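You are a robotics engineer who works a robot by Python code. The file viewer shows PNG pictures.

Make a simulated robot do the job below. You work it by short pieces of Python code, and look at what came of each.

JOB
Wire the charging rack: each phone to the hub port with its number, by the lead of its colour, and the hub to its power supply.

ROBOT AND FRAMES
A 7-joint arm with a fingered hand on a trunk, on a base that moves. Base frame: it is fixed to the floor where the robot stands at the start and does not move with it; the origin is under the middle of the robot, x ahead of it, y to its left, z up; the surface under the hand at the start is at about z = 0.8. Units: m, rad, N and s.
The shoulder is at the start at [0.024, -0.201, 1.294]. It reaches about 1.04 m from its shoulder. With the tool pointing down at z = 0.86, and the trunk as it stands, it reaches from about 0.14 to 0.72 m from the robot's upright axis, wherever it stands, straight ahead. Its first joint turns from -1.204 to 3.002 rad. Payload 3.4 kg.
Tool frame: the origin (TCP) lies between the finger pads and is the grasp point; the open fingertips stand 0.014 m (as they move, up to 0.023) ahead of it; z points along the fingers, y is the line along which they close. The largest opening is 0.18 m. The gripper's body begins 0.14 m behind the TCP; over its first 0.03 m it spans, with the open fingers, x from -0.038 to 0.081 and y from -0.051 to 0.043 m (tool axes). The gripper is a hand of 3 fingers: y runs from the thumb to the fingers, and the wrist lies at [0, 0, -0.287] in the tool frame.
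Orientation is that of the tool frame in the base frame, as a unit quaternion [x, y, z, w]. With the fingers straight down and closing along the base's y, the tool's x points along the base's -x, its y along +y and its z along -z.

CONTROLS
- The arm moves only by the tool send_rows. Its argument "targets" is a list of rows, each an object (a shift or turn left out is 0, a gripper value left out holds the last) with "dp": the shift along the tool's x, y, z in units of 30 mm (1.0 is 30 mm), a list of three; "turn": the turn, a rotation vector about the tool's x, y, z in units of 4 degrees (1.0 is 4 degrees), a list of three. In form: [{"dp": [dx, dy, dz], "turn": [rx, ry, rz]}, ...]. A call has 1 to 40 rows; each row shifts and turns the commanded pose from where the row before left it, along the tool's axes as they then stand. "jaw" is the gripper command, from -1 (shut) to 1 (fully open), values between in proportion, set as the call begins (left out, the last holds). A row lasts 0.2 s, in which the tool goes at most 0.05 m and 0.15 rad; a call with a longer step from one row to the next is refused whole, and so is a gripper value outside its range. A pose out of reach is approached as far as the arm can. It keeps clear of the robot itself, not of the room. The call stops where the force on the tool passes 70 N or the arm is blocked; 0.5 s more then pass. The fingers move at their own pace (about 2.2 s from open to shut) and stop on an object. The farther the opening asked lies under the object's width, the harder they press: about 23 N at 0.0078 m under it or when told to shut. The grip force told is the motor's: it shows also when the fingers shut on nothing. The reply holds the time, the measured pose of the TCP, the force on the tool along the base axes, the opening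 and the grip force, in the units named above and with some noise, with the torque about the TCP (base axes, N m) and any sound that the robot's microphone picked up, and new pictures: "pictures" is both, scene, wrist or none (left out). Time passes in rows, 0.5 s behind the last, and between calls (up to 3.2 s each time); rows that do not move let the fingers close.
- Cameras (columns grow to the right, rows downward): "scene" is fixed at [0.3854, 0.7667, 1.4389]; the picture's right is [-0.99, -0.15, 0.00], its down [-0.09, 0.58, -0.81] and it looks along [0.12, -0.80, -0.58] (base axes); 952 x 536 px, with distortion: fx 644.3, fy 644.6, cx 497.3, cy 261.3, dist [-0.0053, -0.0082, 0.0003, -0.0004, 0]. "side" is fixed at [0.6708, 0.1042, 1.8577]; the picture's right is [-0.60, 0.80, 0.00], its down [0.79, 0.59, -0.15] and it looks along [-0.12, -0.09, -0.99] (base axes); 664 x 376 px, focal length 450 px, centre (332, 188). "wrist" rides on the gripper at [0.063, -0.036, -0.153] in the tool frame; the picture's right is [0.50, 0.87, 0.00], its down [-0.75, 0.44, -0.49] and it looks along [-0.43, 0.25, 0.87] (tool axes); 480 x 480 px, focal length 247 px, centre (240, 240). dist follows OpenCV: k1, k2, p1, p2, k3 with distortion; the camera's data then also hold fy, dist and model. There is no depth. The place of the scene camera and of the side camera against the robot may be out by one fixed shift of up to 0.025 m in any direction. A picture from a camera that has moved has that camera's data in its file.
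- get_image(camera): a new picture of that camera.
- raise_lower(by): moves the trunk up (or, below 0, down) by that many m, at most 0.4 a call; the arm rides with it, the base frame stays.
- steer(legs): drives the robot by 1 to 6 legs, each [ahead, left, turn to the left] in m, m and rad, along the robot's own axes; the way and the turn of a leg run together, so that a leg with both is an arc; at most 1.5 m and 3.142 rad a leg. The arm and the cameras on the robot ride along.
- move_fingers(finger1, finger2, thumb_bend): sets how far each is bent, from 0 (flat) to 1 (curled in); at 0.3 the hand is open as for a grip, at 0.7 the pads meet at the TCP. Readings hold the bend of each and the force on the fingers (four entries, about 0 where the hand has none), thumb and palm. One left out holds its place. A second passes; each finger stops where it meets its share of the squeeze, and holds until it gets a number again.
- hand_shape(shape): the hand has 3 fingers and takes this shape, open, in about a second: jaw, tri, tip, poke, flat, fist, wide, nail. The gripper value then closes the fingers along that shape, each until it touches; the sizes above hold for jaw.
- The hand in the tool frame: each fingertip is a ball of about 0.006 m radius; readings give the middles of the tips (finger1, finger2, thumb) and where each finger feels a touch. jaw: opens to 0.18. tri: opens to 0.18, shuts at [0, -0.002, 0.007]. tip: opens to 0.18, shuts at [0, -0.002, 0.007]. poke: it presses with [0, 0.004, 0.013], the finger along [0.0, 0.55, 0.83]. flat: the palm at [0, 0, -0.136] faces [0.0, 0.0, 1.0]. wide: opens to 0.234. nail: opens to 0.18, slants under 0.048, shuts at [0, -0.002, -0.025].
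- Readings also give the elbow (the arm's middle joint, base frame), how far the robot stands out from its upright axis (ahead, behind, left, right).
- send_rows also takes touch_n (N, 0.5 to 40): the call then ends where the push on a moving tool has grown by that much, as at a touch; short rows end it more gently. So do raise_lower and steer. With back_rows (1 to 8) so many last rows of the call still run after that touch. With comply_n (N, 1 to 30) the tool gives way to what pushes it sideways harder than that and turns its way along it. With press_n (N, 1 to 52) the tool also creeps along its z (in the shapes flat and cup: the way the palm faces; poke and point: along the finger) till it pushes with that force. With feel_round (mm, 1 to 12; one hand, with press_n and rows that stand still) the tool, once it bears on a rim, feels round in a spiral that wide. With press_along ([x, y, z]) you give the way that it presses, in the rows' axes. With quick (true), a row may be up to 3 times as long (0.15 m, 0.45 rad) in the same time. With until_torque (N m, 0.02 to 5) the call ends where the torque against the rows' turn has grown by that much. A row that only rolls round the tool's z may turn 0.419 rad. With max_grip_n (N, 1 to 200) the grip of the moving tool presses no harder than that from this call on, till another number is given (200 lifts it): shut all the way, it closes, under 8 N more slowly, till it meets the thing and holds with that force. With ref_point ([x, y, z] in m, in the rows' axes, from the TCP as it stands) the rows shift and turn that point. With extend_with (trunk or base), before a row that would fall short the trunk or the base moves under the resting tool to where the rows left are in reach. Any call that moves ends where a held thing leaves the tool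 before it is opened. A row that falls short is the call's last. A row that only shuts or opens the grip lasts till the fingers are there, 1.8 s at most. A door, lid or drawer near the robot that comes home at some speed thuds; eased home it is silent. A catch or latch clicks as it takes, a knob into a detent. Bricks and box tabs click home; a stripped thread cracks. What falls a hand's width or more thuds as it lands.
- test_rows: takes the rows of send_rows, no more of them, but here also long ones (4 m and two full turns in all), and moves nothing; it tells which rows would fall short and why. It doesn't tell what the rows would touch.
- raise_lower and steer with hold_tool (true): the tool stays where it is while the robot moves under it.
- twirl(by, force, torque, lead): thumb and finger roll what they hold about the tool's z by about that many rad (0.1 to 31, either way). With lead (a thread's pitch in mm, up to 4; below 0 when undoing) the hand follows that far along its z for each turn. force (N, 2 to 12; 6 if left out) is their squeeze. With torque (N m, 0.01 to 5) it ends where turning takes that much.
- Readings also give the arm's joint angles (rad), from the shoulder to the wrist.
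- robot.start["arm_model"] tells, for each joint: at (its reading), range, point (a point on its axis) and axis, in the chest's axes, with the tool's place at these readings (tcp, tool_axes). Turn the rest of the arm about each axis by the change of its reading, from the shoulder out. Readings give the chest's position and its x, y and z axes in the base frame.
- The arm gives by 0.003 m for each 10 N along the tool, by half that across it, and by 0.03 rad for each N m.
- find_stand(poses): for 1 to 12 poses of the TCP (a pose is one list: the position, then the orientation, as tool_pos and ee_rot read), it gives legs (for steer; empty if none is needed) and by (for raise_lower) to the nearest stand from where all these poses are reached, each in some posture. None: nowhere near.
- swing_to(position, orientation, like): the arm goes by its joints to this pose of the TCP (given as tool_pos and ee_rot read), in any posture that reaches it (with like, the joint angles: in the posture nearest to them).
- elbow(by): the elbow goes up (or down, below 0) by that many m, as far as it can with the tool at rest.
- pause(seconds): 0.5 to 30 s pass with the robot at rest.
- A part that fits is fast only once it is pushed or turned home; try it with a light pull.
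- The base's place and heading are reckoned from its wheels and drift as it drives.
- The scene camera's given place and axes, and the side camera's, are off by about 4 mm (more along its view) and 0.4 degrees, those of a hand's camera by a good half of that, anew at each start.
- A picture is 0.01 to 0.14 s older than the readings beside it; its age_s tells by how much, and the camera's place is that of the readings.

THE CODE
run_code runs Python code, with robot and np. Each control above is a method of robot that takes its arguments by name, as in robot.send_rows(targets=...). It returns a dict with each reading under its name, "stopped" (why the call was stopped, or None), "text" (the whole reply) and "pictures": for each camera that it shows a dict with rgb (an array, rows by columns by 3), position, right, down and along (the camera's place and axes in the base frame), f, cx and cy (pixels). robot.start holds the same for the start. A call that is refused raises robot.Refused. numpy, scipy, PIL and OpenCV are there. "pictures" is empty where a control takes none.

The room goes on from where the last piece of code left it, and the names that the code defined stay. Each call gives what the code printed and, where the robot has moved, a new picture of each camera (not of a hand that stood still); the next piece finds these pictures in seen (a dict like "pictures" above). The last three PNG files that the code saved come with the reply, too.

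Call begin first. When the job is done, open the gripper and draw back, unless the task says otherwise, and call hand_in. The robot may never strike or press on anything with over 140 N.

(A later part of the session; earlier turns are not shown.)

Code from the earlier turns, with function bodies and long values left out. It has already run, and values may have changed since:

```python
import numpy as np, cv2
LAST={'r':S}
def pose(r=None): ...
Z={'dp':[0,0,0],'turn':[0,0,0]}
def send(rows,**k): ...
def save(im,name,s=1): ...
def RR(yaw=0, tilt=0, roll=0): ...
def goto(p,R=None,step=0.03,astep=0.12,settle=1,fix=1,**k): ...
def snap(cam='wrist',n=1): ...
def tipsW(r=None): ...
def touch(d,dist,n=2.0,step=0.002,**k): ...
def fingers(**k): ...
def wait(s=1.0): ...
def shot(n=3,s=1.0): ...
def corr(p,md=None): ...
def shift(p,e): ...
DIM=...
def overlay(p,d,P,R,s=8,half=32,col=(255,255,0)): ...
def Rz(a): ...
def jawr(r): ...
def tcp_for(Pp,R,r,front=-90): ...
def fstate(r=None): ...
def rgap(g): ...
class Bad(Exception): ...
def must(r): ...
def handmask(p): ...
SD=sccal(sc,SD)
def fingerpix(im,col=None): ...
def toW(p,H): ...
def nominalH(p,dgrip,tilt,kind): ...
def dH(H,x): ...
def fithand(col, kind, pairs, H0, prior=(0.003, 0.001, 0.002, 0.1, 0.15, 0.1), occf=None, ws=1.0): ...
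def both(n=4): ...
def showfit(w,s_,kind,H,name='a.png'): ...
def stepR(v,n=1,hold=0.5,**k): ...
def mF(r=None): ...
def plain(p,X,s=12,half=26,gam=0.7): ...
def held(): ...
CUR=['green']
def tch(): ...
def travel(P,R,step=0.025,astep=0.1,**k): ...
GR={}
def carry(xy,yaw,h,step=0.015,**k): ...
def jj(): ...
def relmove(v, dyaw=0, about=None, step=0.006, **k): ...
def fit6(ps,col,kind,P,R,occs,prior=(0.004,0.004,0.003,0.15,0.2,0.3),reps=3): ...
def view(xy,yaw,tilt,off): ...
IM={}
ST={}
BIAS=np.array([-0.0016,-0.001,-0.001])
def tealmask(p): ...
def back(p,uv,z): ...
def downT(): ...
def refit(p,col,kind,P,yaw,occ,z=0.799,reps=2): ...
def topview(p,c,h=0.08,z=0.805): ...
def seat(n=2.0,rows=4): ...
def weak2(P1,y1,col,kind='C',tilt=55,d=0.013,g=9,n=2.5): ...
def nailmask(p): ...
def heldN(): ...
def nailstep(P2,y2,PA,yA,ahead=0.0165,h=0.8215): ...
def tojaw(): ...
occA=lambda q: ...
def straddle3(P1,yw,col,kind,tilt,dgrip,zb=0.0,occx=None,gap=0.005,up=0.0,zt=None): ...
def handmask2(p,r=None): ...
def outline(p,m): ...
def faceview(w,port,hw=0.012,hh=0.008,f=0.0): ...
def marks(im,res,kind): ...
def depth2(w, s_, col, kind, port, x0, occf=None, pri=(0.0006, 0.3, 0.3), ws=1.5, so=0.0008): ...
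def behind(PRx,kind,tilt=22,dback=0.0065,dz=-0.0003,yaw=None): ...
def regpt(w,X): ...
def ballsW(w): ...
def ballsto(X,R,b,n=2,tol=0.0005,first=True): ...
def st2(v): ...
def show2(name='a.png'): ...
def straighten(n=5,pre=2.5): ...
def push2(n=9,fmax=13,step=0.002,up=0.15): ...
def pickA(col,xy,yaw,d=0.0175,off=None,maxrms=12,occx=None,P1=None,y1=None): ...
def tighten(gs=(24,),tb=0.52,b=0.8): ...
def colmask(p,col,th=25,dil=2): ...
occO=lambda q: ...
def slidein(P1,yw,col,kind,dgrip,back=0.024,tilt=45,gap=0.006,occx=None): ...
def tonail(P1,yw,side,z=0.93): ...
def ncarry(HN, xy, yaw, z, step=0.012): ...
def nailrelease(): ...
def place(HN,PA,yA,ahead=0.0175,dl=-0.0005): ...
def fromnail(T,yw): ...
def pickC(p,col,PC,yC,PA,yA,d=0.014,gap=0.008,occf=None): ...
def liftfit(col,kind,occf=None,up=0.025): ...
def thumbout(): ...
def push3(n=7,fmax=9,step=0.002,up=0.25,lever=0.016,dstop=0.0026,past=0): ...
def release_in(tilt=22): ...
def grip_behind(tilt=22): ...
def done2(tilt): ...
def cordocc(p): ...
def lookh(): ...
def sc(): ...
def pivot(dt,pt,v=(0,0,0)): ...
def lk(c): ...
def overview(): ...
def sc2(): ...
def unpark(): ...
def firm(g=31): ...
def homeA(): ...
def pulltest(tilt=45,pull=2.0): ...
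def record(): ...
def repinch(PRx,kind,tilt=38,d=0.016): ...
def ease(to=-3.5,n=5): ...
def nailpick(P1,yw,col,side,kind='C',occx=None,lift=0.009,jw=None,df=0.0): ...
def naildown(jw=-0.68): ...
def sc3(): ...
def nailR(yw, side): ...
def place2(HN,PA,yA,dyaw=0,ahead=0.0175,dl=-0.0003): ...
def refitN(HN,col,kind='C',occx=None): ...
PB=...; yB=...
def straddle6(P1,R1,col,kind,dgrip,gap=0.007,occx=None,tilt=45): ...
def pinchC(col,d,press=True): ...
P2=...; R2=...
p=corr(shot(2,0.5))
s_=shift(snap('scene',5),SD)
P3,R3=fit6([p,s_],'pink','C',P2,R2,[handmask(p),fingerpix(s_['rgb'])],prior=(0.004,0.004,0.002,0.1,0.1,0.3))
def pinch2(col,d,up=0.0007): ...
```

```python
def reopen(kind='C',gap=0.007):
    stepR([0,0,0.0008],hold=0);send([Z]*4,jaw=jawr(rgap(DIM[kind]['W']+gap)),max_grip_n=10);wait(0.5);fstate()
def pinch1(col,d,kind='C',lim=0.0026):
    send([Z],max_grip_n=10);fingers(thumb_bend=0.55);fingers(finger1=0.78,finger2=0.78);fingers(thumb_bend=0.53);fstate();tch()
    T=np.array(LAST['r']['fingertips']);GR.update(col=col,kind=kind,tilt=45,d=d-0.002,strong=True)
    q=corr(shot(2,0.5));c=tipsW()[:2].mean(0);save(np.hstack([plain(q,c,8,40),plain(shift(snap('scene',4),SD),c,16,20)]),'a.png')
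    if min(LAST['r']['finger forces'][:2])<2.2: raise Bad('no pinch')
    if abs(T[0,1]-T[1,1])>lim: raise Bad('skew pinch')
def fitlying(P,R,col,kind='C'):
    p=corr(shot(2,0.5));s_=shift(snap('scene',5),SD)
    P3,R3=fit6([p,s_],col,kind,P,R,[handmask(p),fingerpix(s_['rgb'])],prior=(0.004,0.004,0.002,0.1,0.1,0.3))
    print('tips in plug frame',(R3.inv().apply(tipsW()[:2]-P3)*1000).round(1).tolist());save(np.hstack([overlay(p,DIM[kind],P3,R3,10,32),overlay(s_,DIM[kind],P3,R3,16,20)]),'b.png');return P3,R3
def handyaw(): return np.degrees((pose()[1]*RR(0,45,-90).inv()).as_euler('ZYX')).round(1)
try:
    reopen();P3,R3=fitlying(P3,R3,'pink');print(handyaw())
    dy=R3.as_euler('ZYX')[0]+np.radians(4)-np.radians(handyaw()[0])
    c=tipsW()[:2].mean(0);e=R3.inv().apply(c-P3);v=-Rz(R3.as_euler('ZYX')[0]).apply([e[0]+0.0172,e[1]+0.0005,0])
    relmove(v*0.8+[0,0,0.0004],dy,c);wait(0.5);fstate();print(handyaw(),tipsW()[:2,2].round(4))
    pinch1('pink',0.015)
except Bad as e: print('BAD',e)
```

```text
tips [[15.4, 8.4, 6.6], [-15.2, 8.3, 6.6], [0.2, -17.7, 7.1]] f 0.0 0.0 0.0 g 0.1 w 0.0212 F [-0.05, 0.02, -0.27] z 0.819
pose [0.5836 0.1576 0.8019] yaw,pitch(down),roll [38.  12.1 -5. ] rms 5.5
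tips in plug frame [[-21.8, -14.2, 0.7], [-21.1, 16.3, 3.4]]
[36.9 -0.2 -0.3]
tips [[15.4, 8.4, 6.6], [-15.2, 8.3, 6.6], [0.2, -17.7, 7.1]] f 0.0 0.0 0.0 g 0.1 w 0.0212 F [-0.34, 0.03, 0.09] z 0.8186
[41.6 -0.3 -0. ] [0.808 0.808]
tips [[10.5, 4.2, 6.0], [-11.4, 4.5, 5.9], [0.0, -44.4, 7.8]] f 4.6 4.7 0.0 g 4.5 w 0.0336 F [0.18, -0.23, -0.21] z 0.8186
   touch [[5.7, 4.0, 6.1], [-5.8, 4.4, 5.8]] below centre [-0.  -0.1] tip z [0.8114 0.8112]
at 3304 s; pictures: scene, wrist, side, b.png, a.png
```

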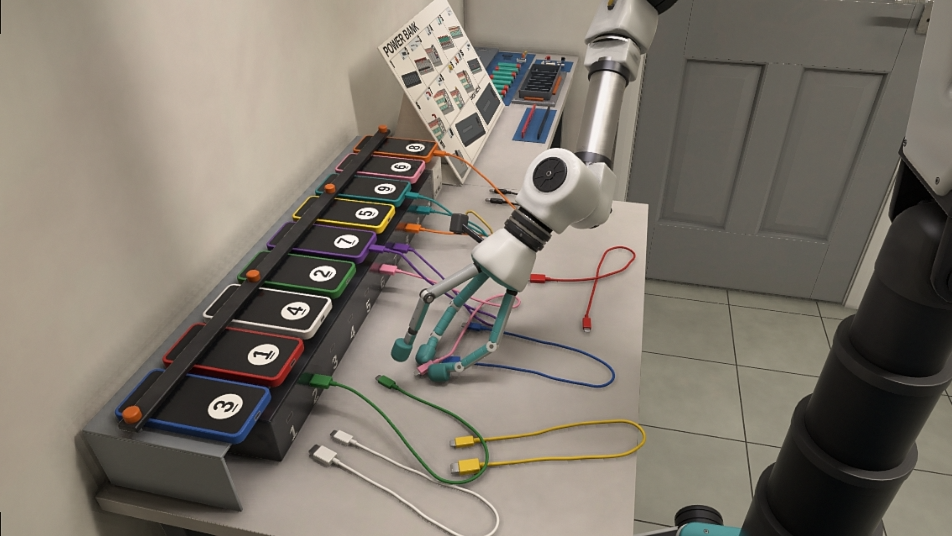

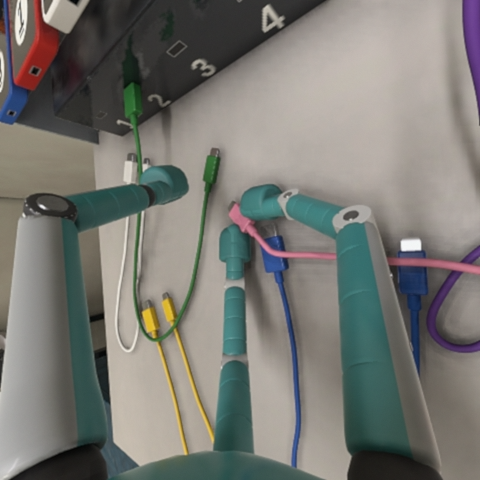

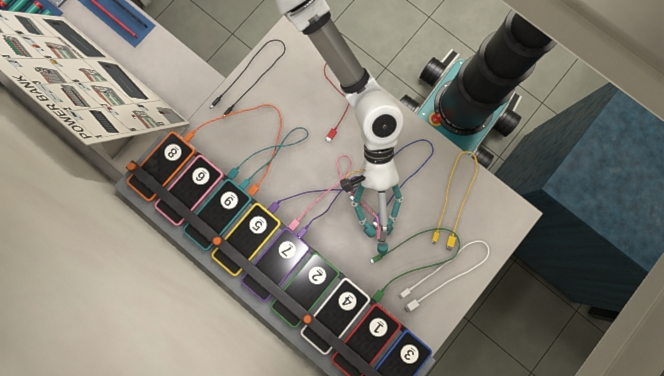

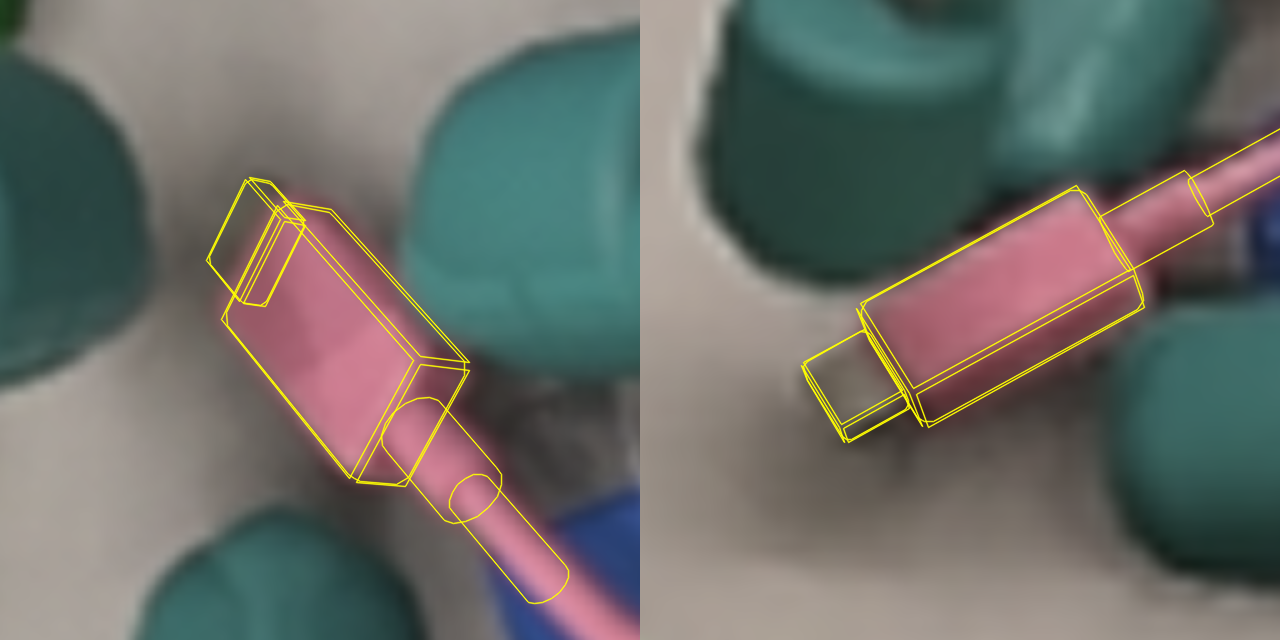

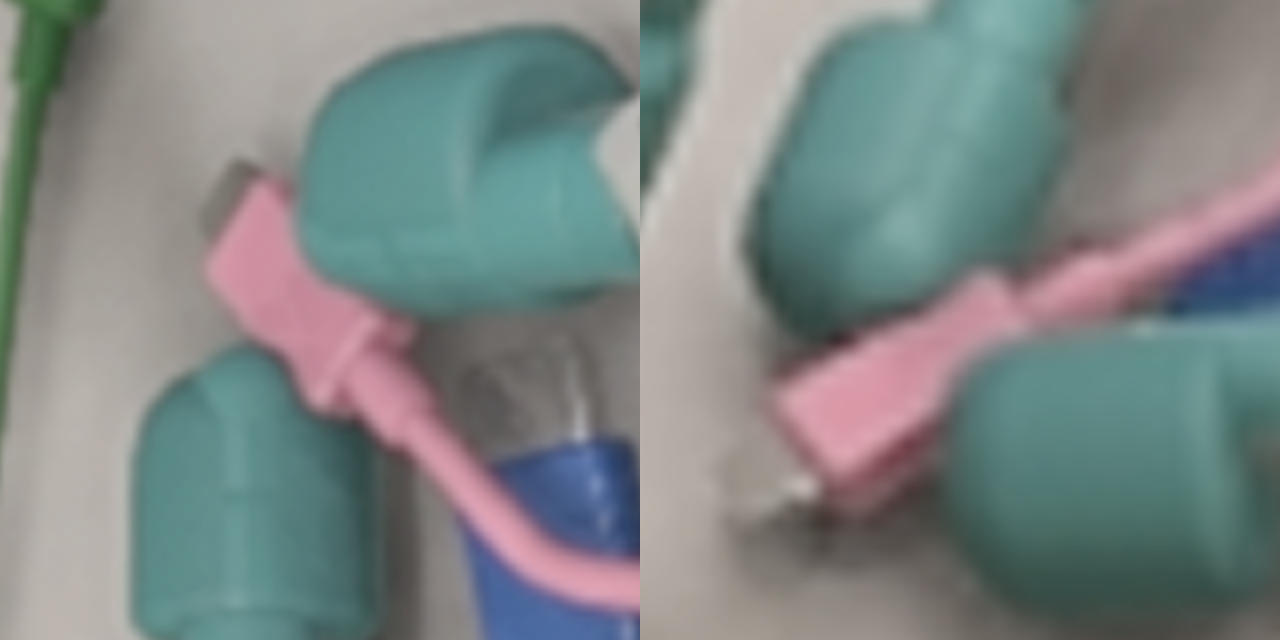

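```python
def skew():
    T=np.array(LAST['r']['fingertips']);return T[0,1]-T[1,1]
def tighten2(gs=(16,22),lim=0.0022):
    tb=0.52
    for g in gs:
        send([Z],max_grip_n=g);fingers(finger1=0.8,finger2=0.8);tb-=0.02;fingers(thumb_bend=tb);fstate()
        if min(LAST['r']['finger forces'][:2])<0.18*g: raise Bad('no firm grip')
        if abs(skew())>lim: print('skew, stop at',g);break
def liftC(col,pitch=0.0,up=0.03,occf=None):
    tighten2();tch();relmove(np.array([0,0,up]),step=0.005);held()
    w,s_=both();H0=dH(nominalH(w,GR['d'],45,'C'),np.array([0.002,0.001,0.002,0,pitch,0]))
    H=fithand(col,'C',[(w,s_)],H0,prior=(0.003,0.002,0.003,0.15,0.2,0.15),occf=occf);H=fithand(col,'C',[(w,s_)],H,prior=(0.003,0.002,0.003,0.1,0.15,0.15),occf=occf);showfit(w,s_,'C',H)
    P_,R_=toW(w,H);print(P_.round(4),np.degrees(R_.as_euler('ZYX')).round(1),handyaw(),(R_.inv().apply(tipsW()[:2]-P_)*1000).round(1).tolist());return H
try: H=liftC('pink',0.2)
except Bad as e: print('BAD',e)
```

```text
tips [[4.2, 0.3, 2.4], [-3.9, 0.2, 3.4], [0.0, -50.3, 7.0]] f 0.1 0.0 0.1 g 0.0 w 0.0358 F [-0.14, -0.24, -0.03] z 0.8186
BAD no firm grip
at 3306 s; pictures: scene, wrist, side
```

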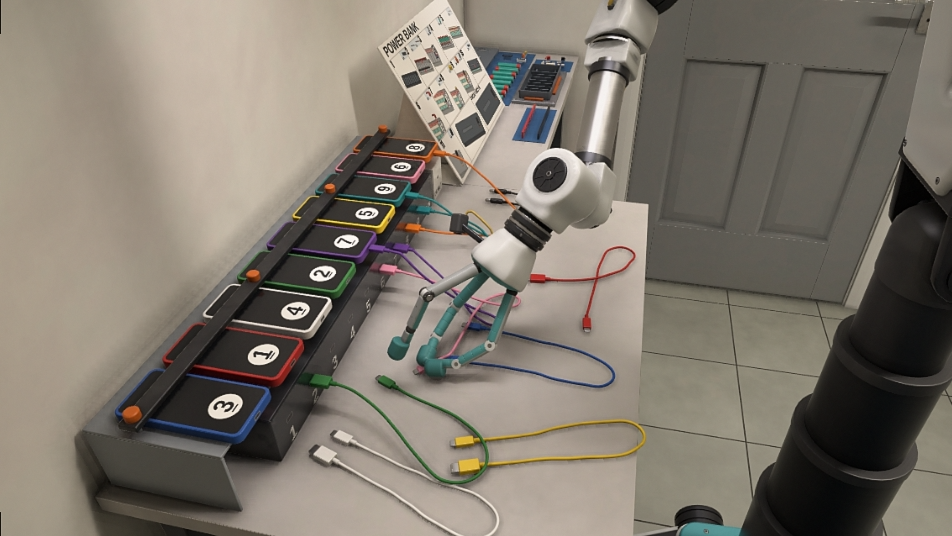

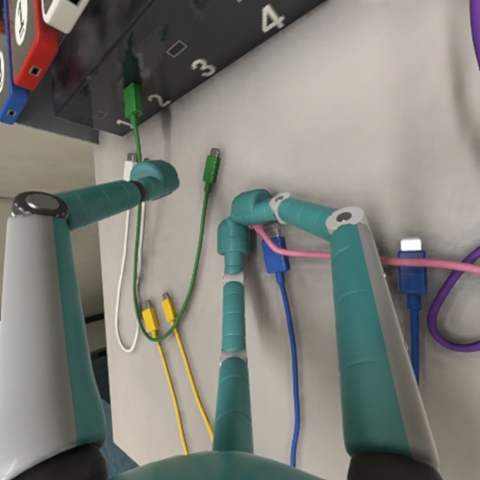

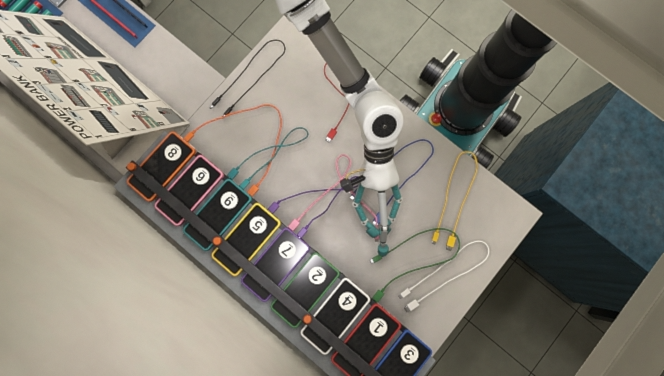

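```python
P,R=pose();goto(P+[0,0,0.014],R,fix=0,step=0.005);send([Z]*6,jaw=jawr(0.021),max_grip_n=20)
p=view((0.574,0.15),35,45,(-0.05,0.05,0.055))
P3,R3=fitlying(P3,R3,'pink');P3,R3=fitlying(P3,R3,'pink')
PB,yB=refit(p,'blue','A',PB,yB,np.maximum(handmask(p),colmask(p,'pink',12)),reps=3)
save(topview(p,(0.565,0.145),0.07,0.806),'a.png')
```

```text
pose [0.585  0.1563 0.8034] yaw,pitch(down),roll [37.9 12.2 -3.8] rms 4.9
tips in plug frame [[-71.7, 33.5, 26.6], [-71.0, 69.5, 28.6]]
pose [0.5849 0.1563 0.8037] yaw,pitch(down),roll [37.8 11.6 -3.6] rms 4.7
tips in plug frame [[-71.3, 33.5, 26.9], [-70.7, 69.4, 28.6]]
refit blue A [0.5564 0.1342] 4.9 rms 3.8
at 3312 s; pictures: scene, wrist, side, b.png, a.png
```

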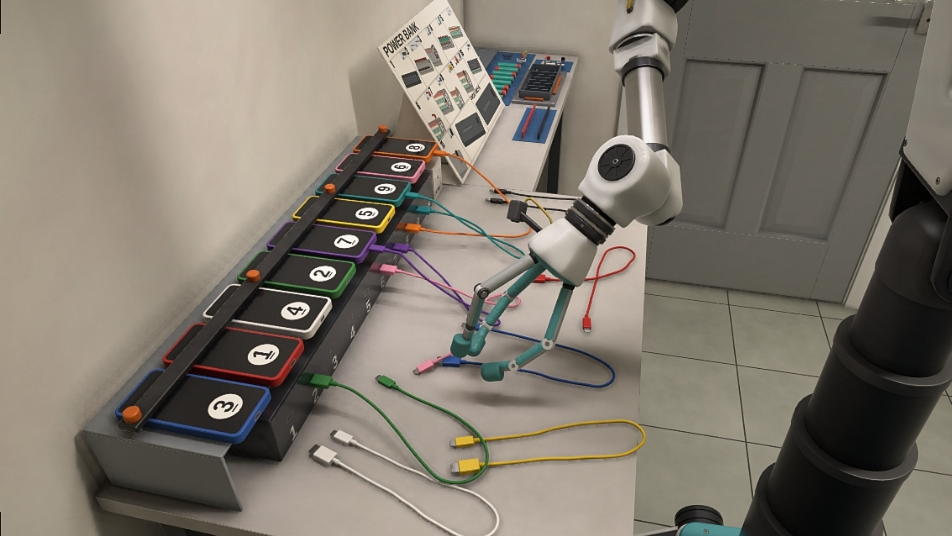

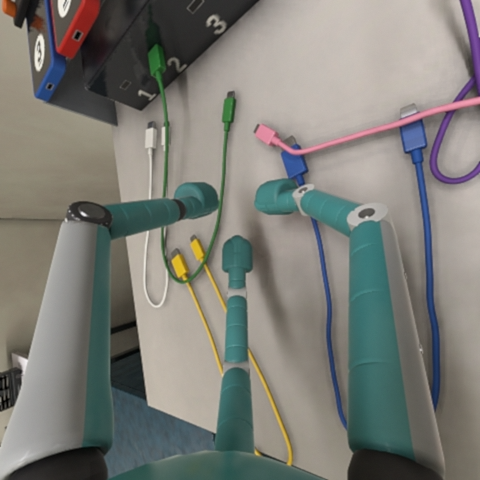

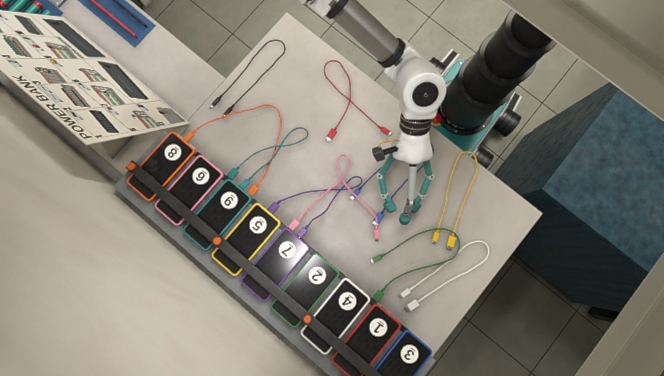

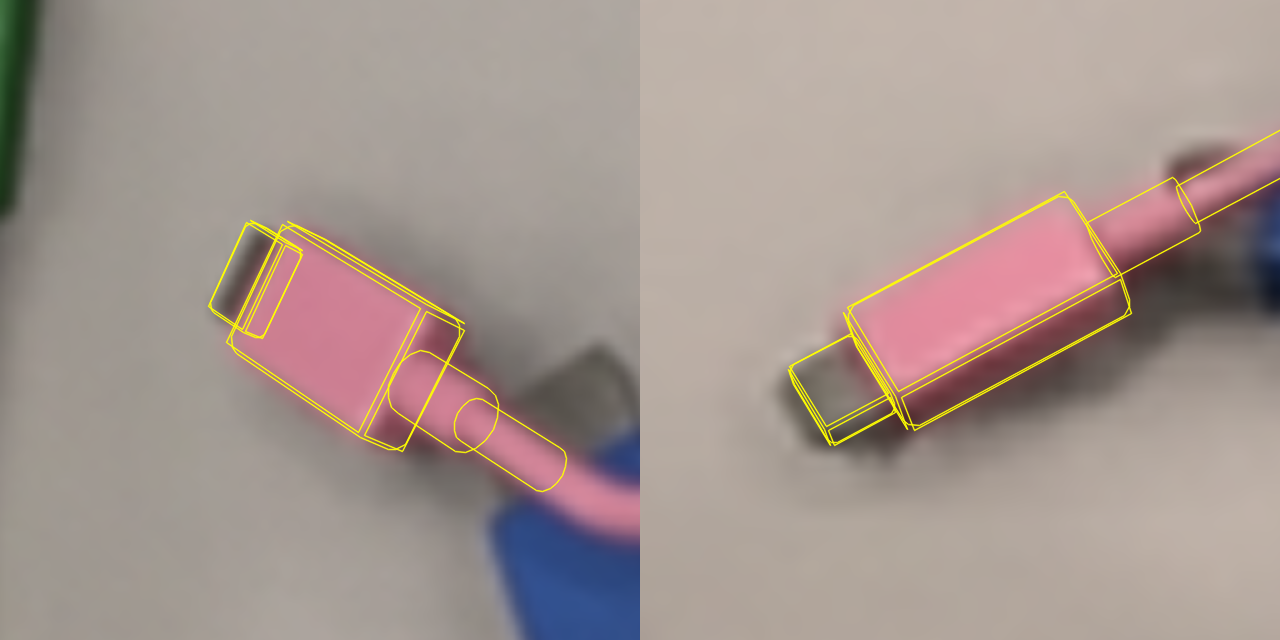

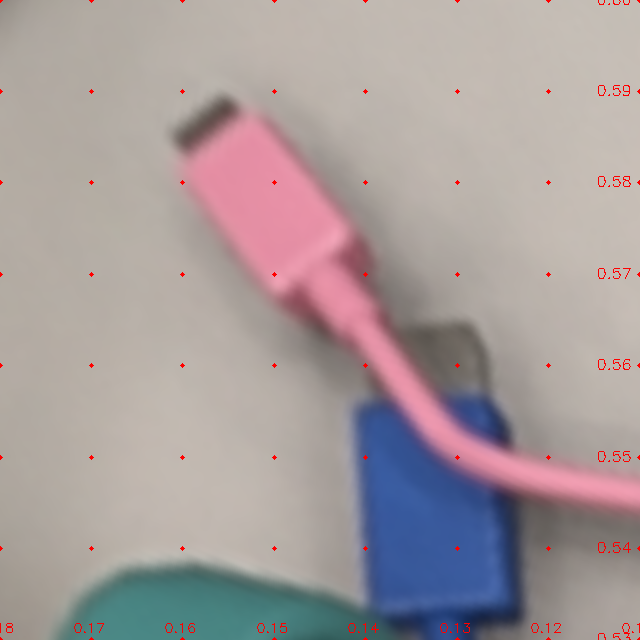

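```python
import inspect
w=corr(shot(2,0.5));s_=shift(snap('scene',4),SD)
save(np.hstack([plain(w,P3-R3.apply([0.012,0,0]),6,70),plain(s_,P3-R3.apply([0.012,0,0]),12,35)]),'a.png')
```

```text
at 3313 s; pictures: scene, wrist, side, a.png
```

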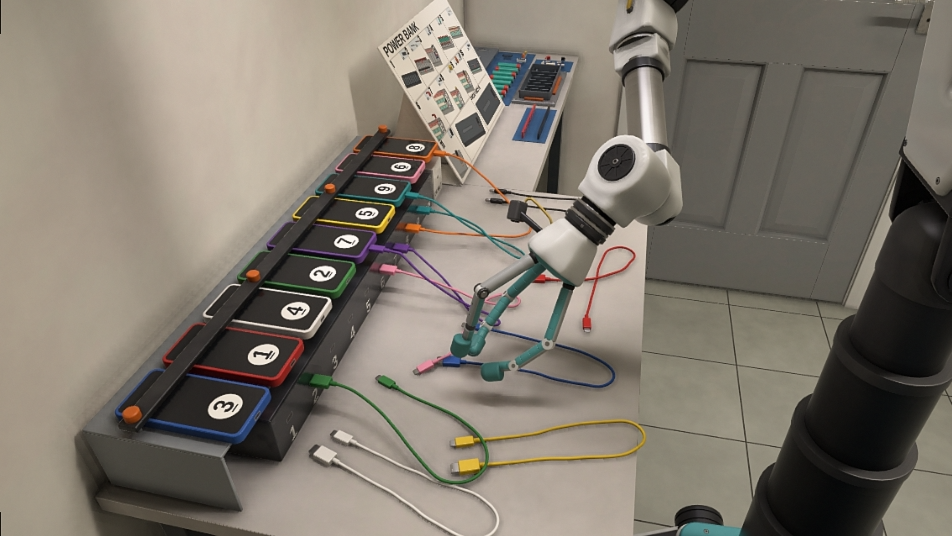

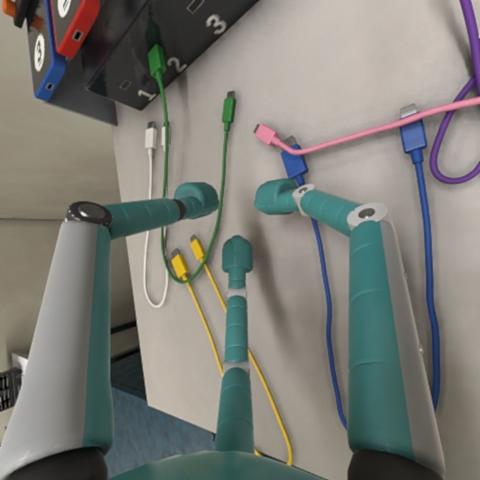

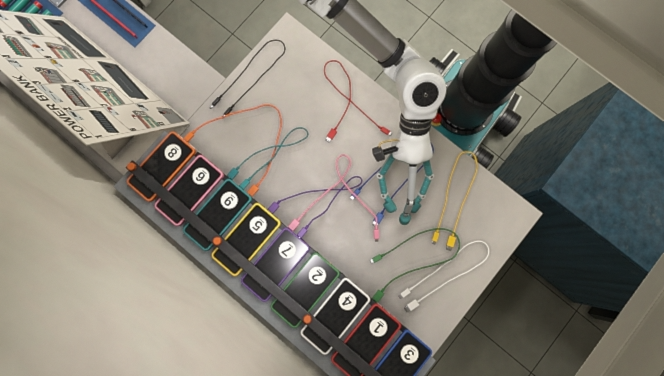

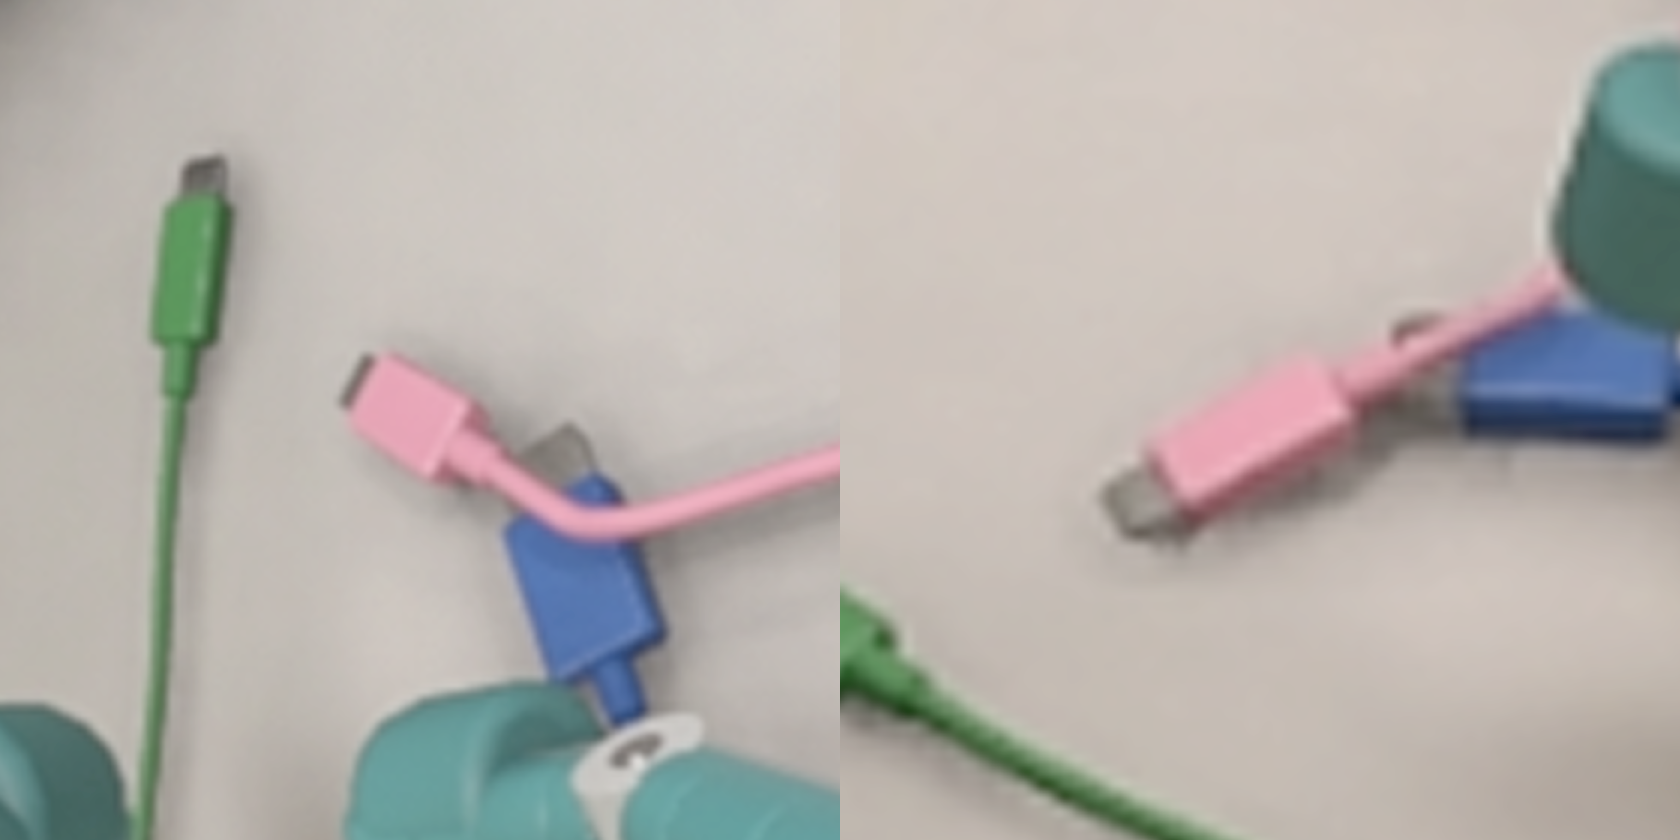

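```python
R3y=Rz(np.radians(2))*R3
P4,R4=straddle6(P3,R3y,'pink','C',0.0165,gap=0.005)
print(P4.round(4),np.degrees(R4.as_euler('ZYX')).round(1),handyaw())
P4,R4=fitlying(P4,R4,'pink')
print(P4.round(4),np.degrees(R4.as_euler('ZYX')).round(1));fstate()
```

```text
pose [0.5834 0.1548 0.8041] yaw,pitch(down),roll [38.6 11.3 -4.2] rms 6.2
recheck [ 0.3 -0.5  0. ] -1.1
down True [0.8079 0.8073 0.824 ]
[0.5834 0.1548 0.8041] [38.6 11.3 -4.2] [40.  -0.1 -0.1]
pose [0.5844 0.1558 0.8029] yaw,pitch(down),roll [38.3 13.4 -4.4] rms 4.8
tips in plug frame [[-19.3, -15.1, -1.4], [-19.4, 12.6, 0.8]]
[0.5844 0.1558 0.8029] [38.3 13.4 -4.4]
tips [[12.8, 8.8, 6.5], [-14.9, 8.2, 6.9], [0.2, -16.3, 7.4]] f 0.6 0.6 0.1 g 0.0 w 0.0193 F [-0.34, -0.16, 1.13] z 0.8179
at 3320 s; pictures: scene, wrist, side, b.png
```

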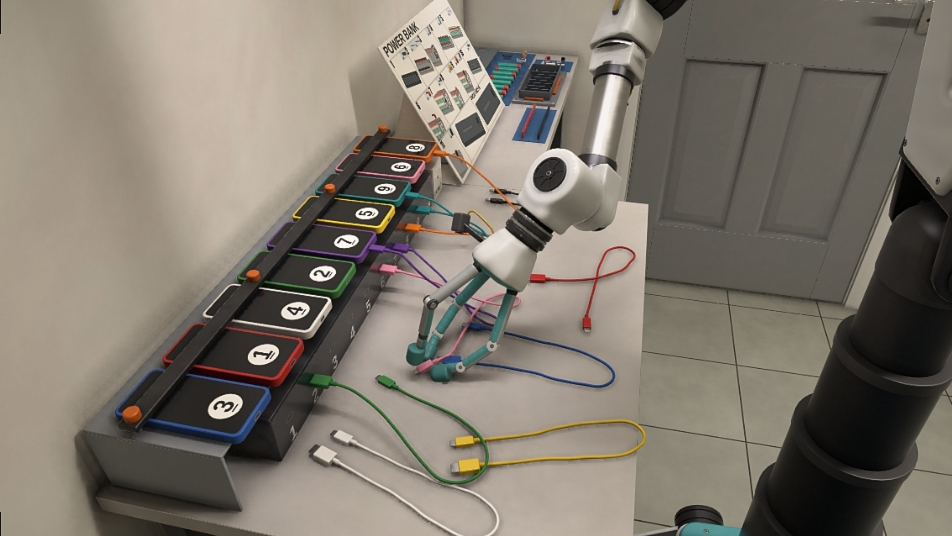

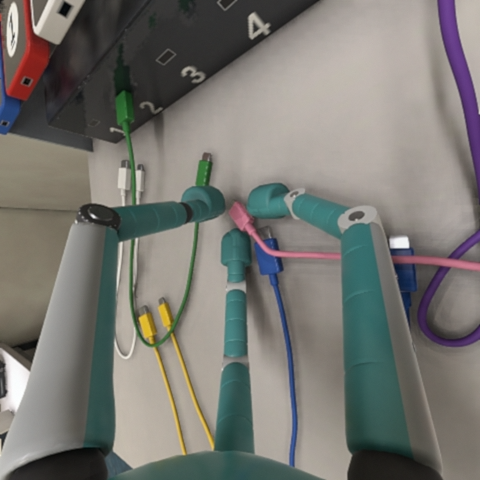

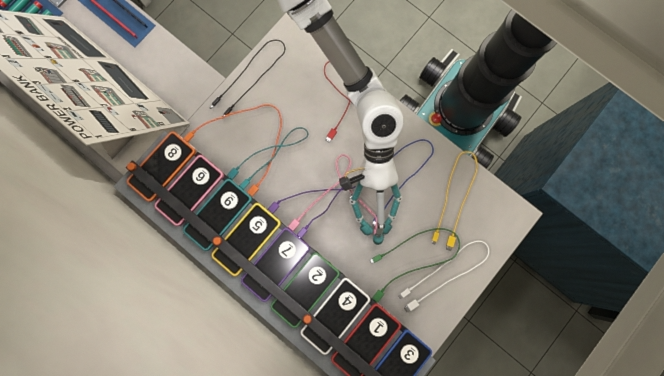

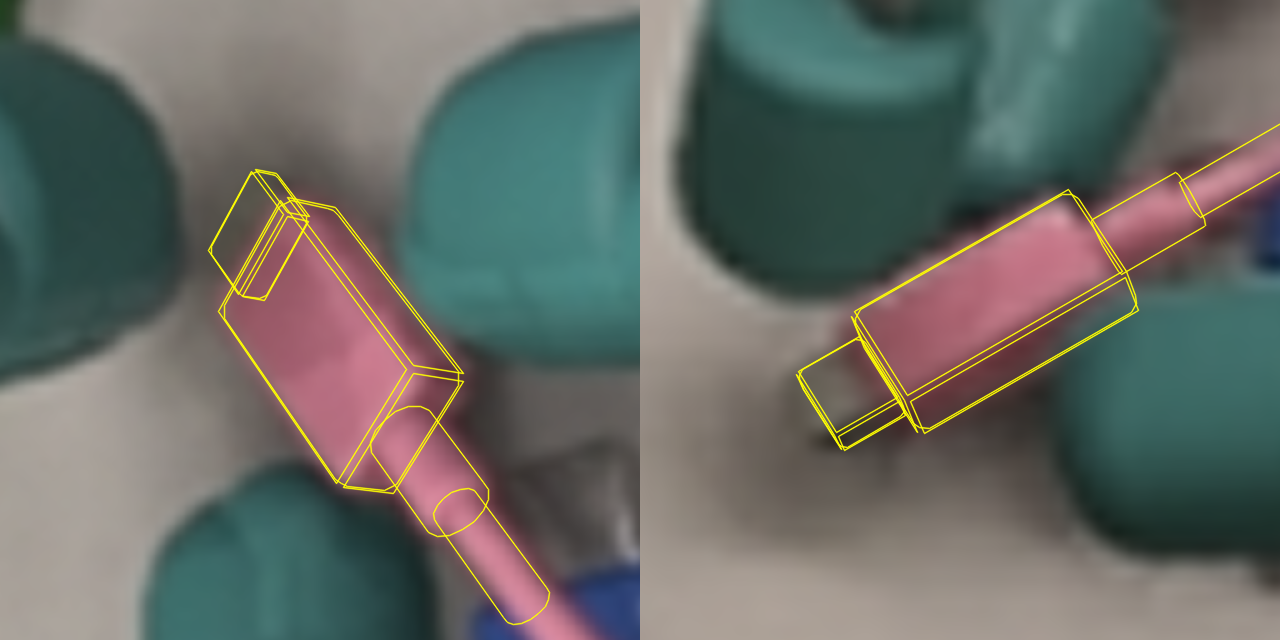

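```python
stepR([0,0,0.0012],hold=0);relmove(Rz(np.radians(39)).apply([0.0012,0.0003,0]));r=touch([0,0,-1],0.004,n=1.2,step=0.001);print(tipsW()[:,2].round(4))
try: pinchC('pink',0.0165)
except Bad as e: print(e)
print(skew())
P5,R5=fitlying(P4,R4,'pink')
```

```text
[0.8077 0.8077 0.8245]
seat F [-0.  -0.3  0.4] tip z [0.8078 0.808 ] [0.1, 0.0]
tips [[11.5, 4.2, 5.3], [-10.7, 3.5, 5.3], [-0.3, -45.0, 7.3]] f 4.5 4.5 0.1 g 4.9 w 0.0344 F [0.12, -0.06, 0.33] z 0.8186
   touch [[5.8, 4.5, 6.2], [-6.1, 3.1, 4.6]] below centre [ 0.9 -0.8] tip z [0.8119 0.8124]
0.0006999999999999997
pose [0.5858 0.1586 0.8078] yaw,pitch(down),roll [40.5 12.6 -1.5] rms 5.2
tips in plug frame [[-18.9, -11.5, -0.3], [-18.3, 10.6, 0.8]]
at 3332 s; pictures: scene, wrist, side, a.png, b.png
```

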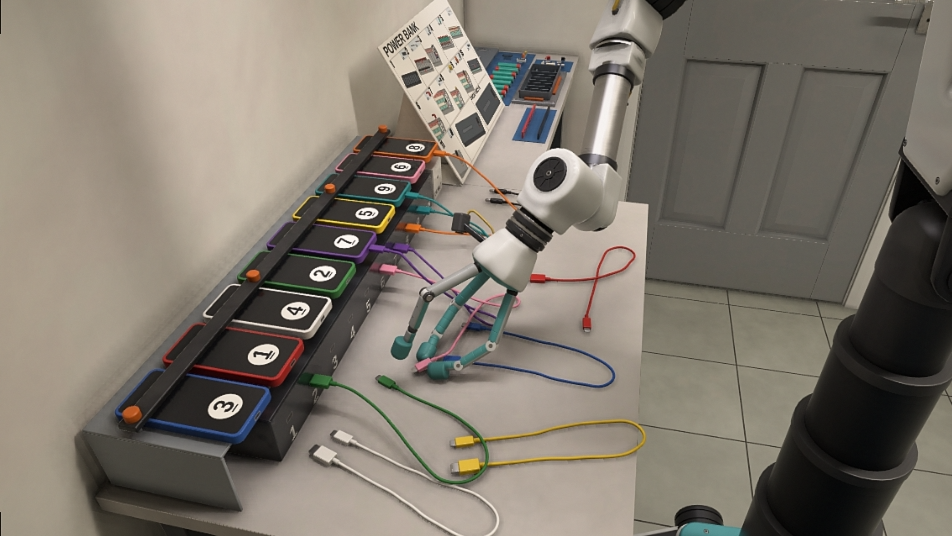

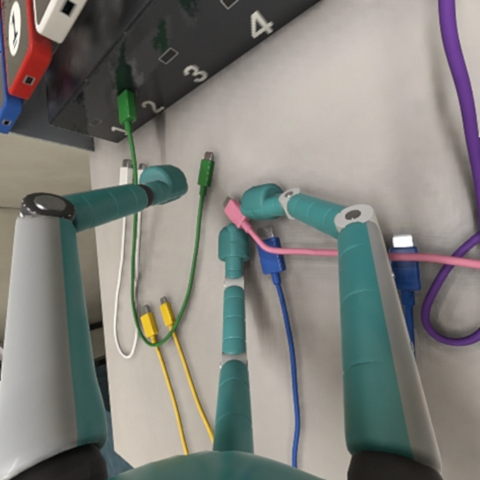

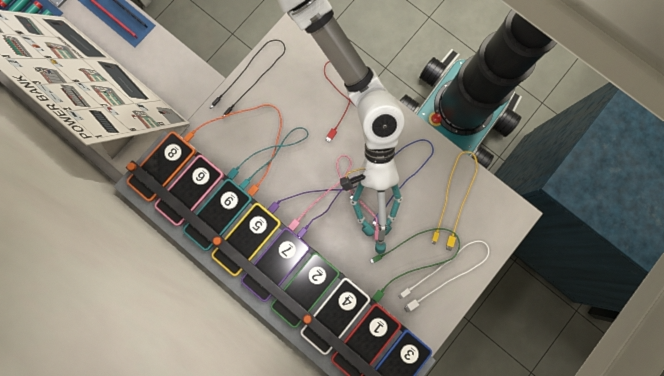

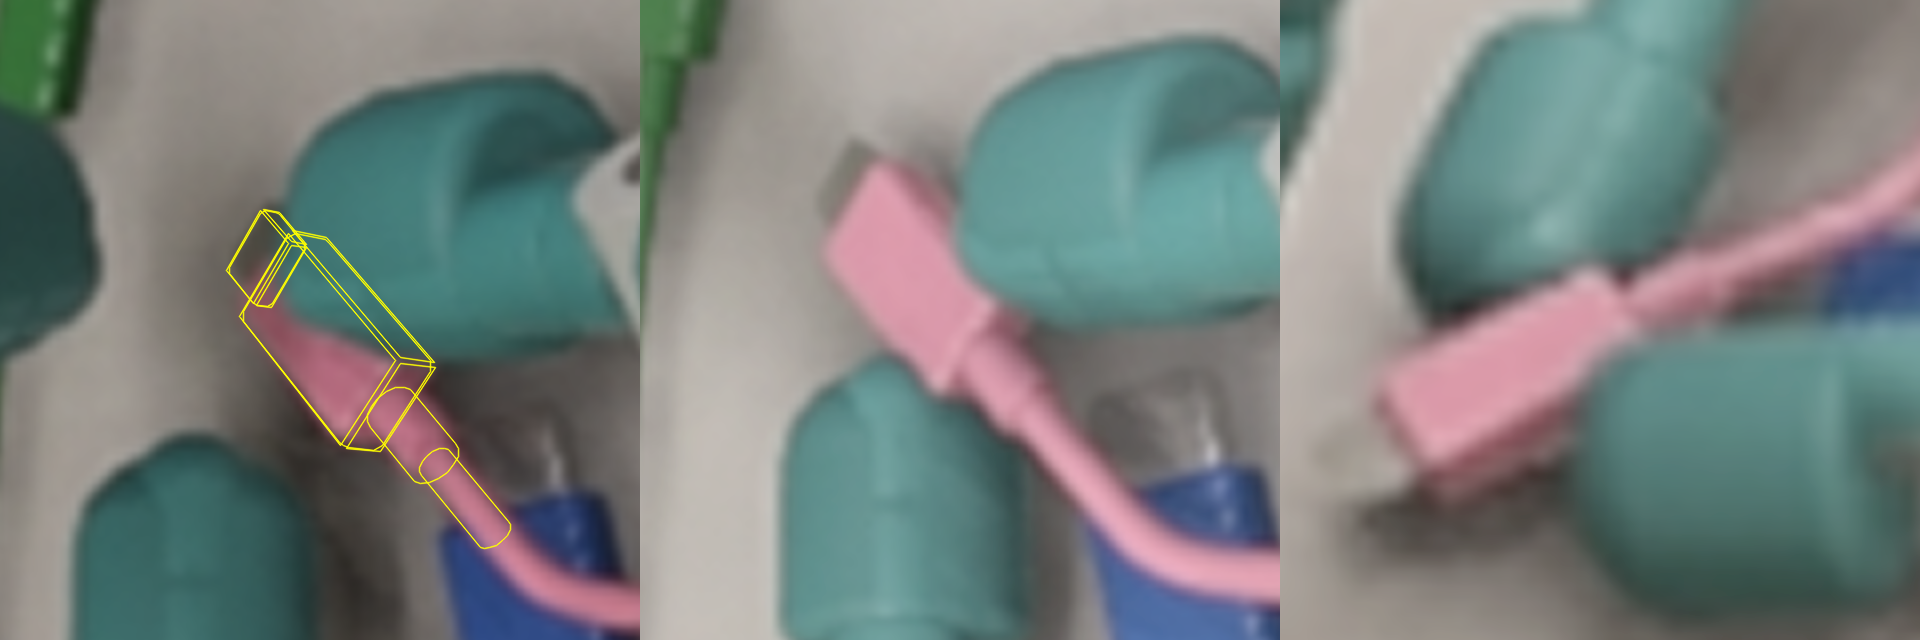

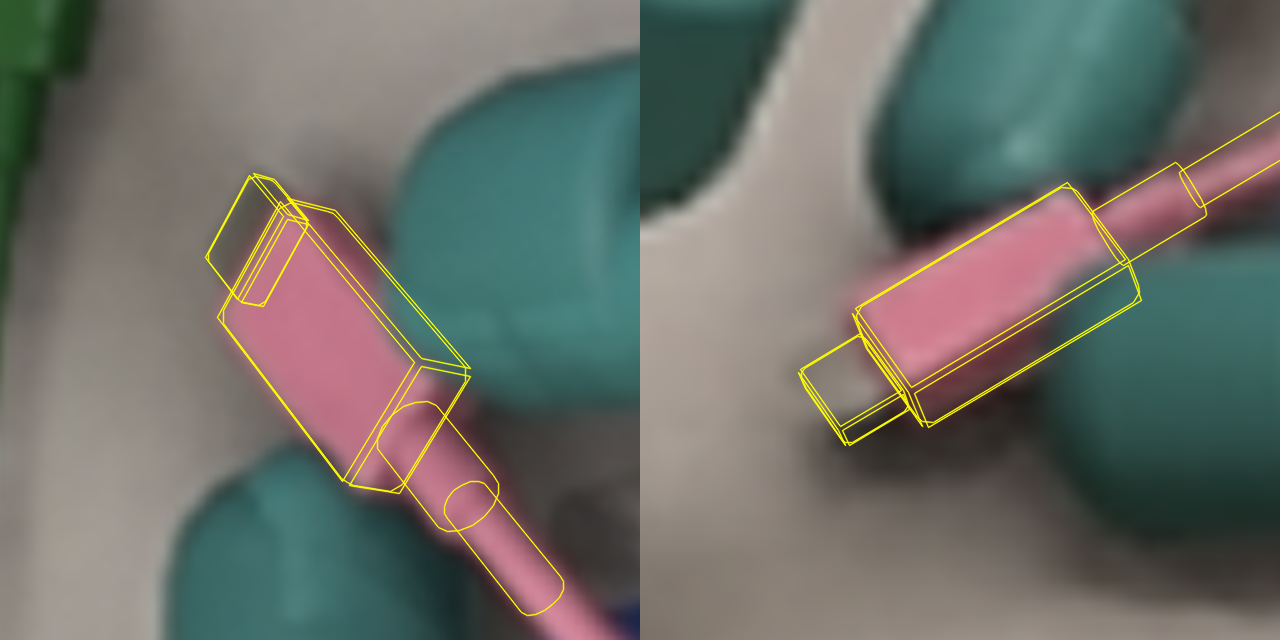

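```python
GR['d']=0.0175
H=liftC('pink',0.2)
print(skew())
```

```text
tips [[11.3, 2.1, 4.8], [-8.7, 1.8, 4.9], [0.2, -51.5, 6.7]] f 6.5 6.4 0.1 g 6.5 w 0.0392 F [-0.09, 0.11, -0.05] z 0.8186
tips [[9.0, 0.0, 4.6], [-9.4, -0.8, 4.7], [-0.3, -55.4, 7.8]] f 9.6 9.6 0.0 g 9.3 w 0.0417 F [-0.02, -0.22, -0.23] z 0.8186
   touch [[7.1, 0.1, 4.9], [-4.5, -1.3, 4.2]] below centre [ 0.3 -0.7] tip z [0.8154 0.8158]
reg ['h3', 'h4', 'pred', 'pwhite'] shift mm [1.1 0.4 1.4] res px 0.09
in hand: d(f,l,u) mm [-0.4 -0.4 -3. ] roll,pitch,yaw [-1.5 -4.1 -0.9] +- [0.27 0.21 0.3 ] [2.6 0.9 0.7] rms 7.2
in hand: d(f,l,u) mm [-0.  -0.  -0.1] roll,pitch,yaw [0.1 0.1 0. ] +- [0.24 0.21 0.3 ] [2.3 0.8 0.6] rms 7.1
[0.5884 0.1596 0.8415] [39.1  7.4 -1.7] [40.  -0.1 -0.1] [[-20.0, -9.7, 0.3], [-19.7, 8.7, 1.3]]
0.0008
at 3340 s; pictures: scene, wrist, side, a.png
```

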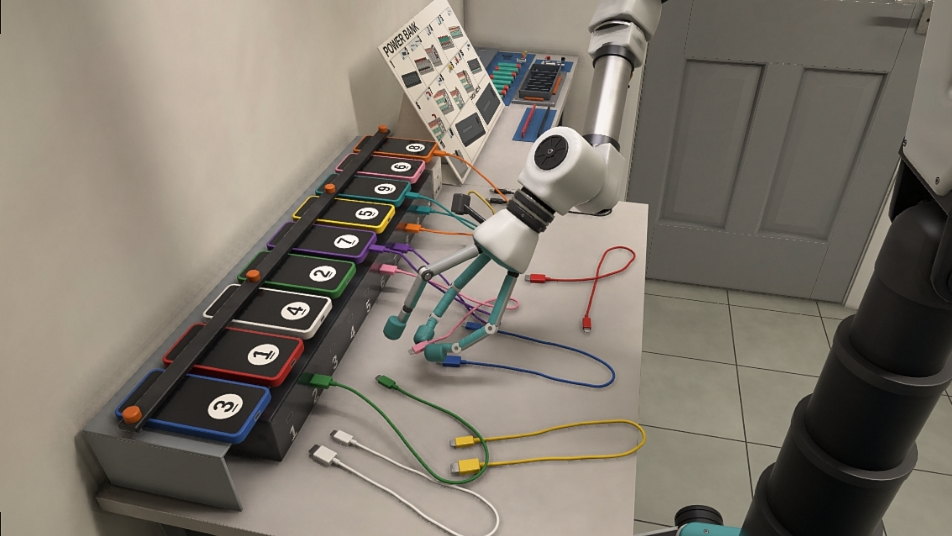

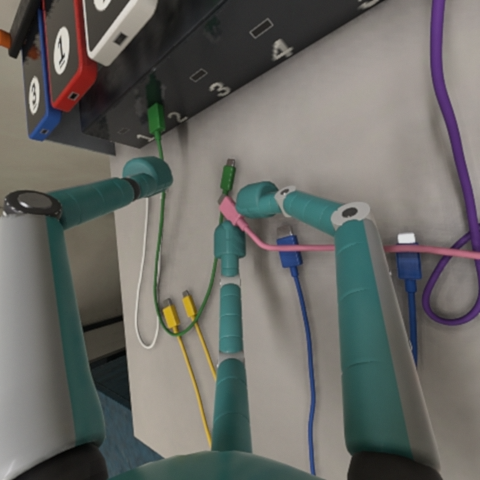

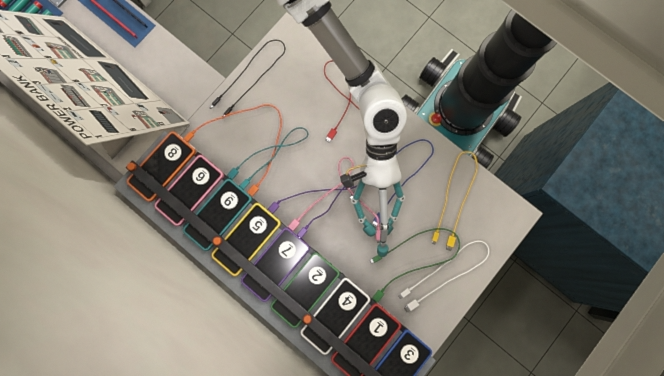

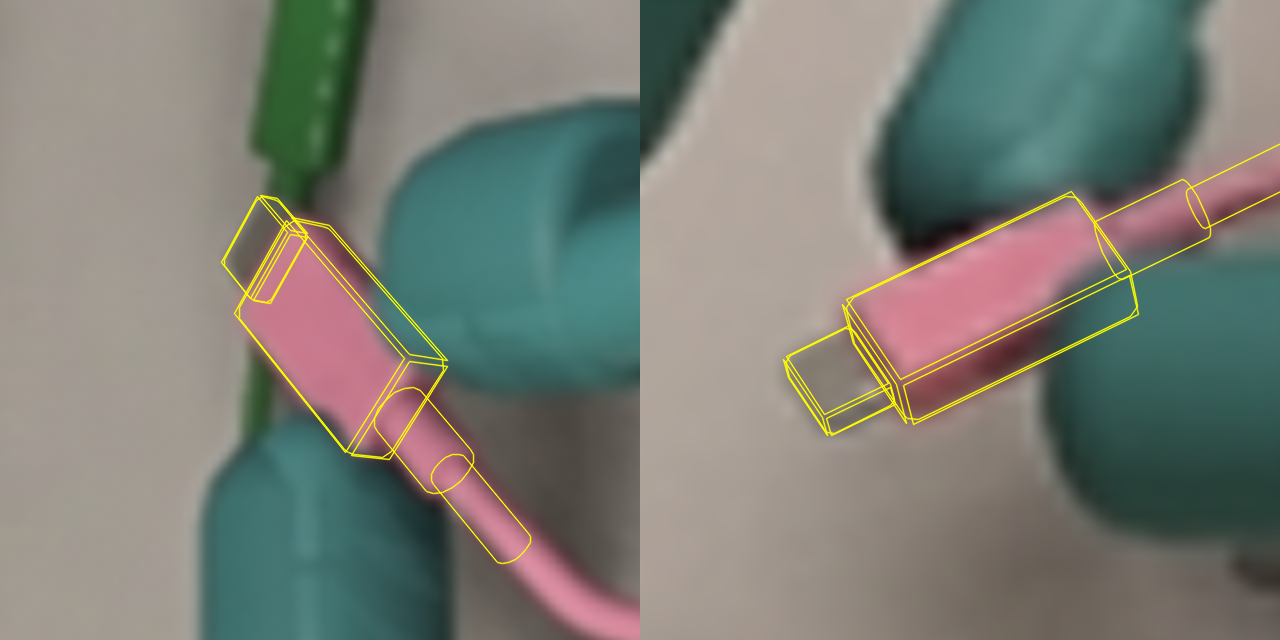

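```python
carry((0.565,0.11),25,0.07,step=0.012);carry((0.555,0.04),8,0.115,step=0.012);fstate();jj()
s_=shift(snap('scene',4),SD);save(plain(s_,np.array([0.56,0.0,0.85]),5,130),'a.png')
```

```text
at [0.565 0.11 ] 25 0.07 F [-0.9, -0.6, -1.1] ff [9.5, 9.6]
at [0.555 0.04 ] 8 0.115 F [0.4, 0.8, -0.2] ff [9.7, 9.6]
tips [[9.0, 0.0, 4.6], [-9.4, -0.8, 4.7], [-0.3, -55.4, 7.8]] f 9.7 9.6 0.0 g 10.1 w 0.0417 F [0.4, 0.8, -0.2] z 0.9241
q [1.16, 0.88, -2.09, 2.23, -0.08, -1.21, -1.33] elbow [0.28, -0.32, 1.25]
at 3344 s; pictures: scene, wrist, side, a.png
```

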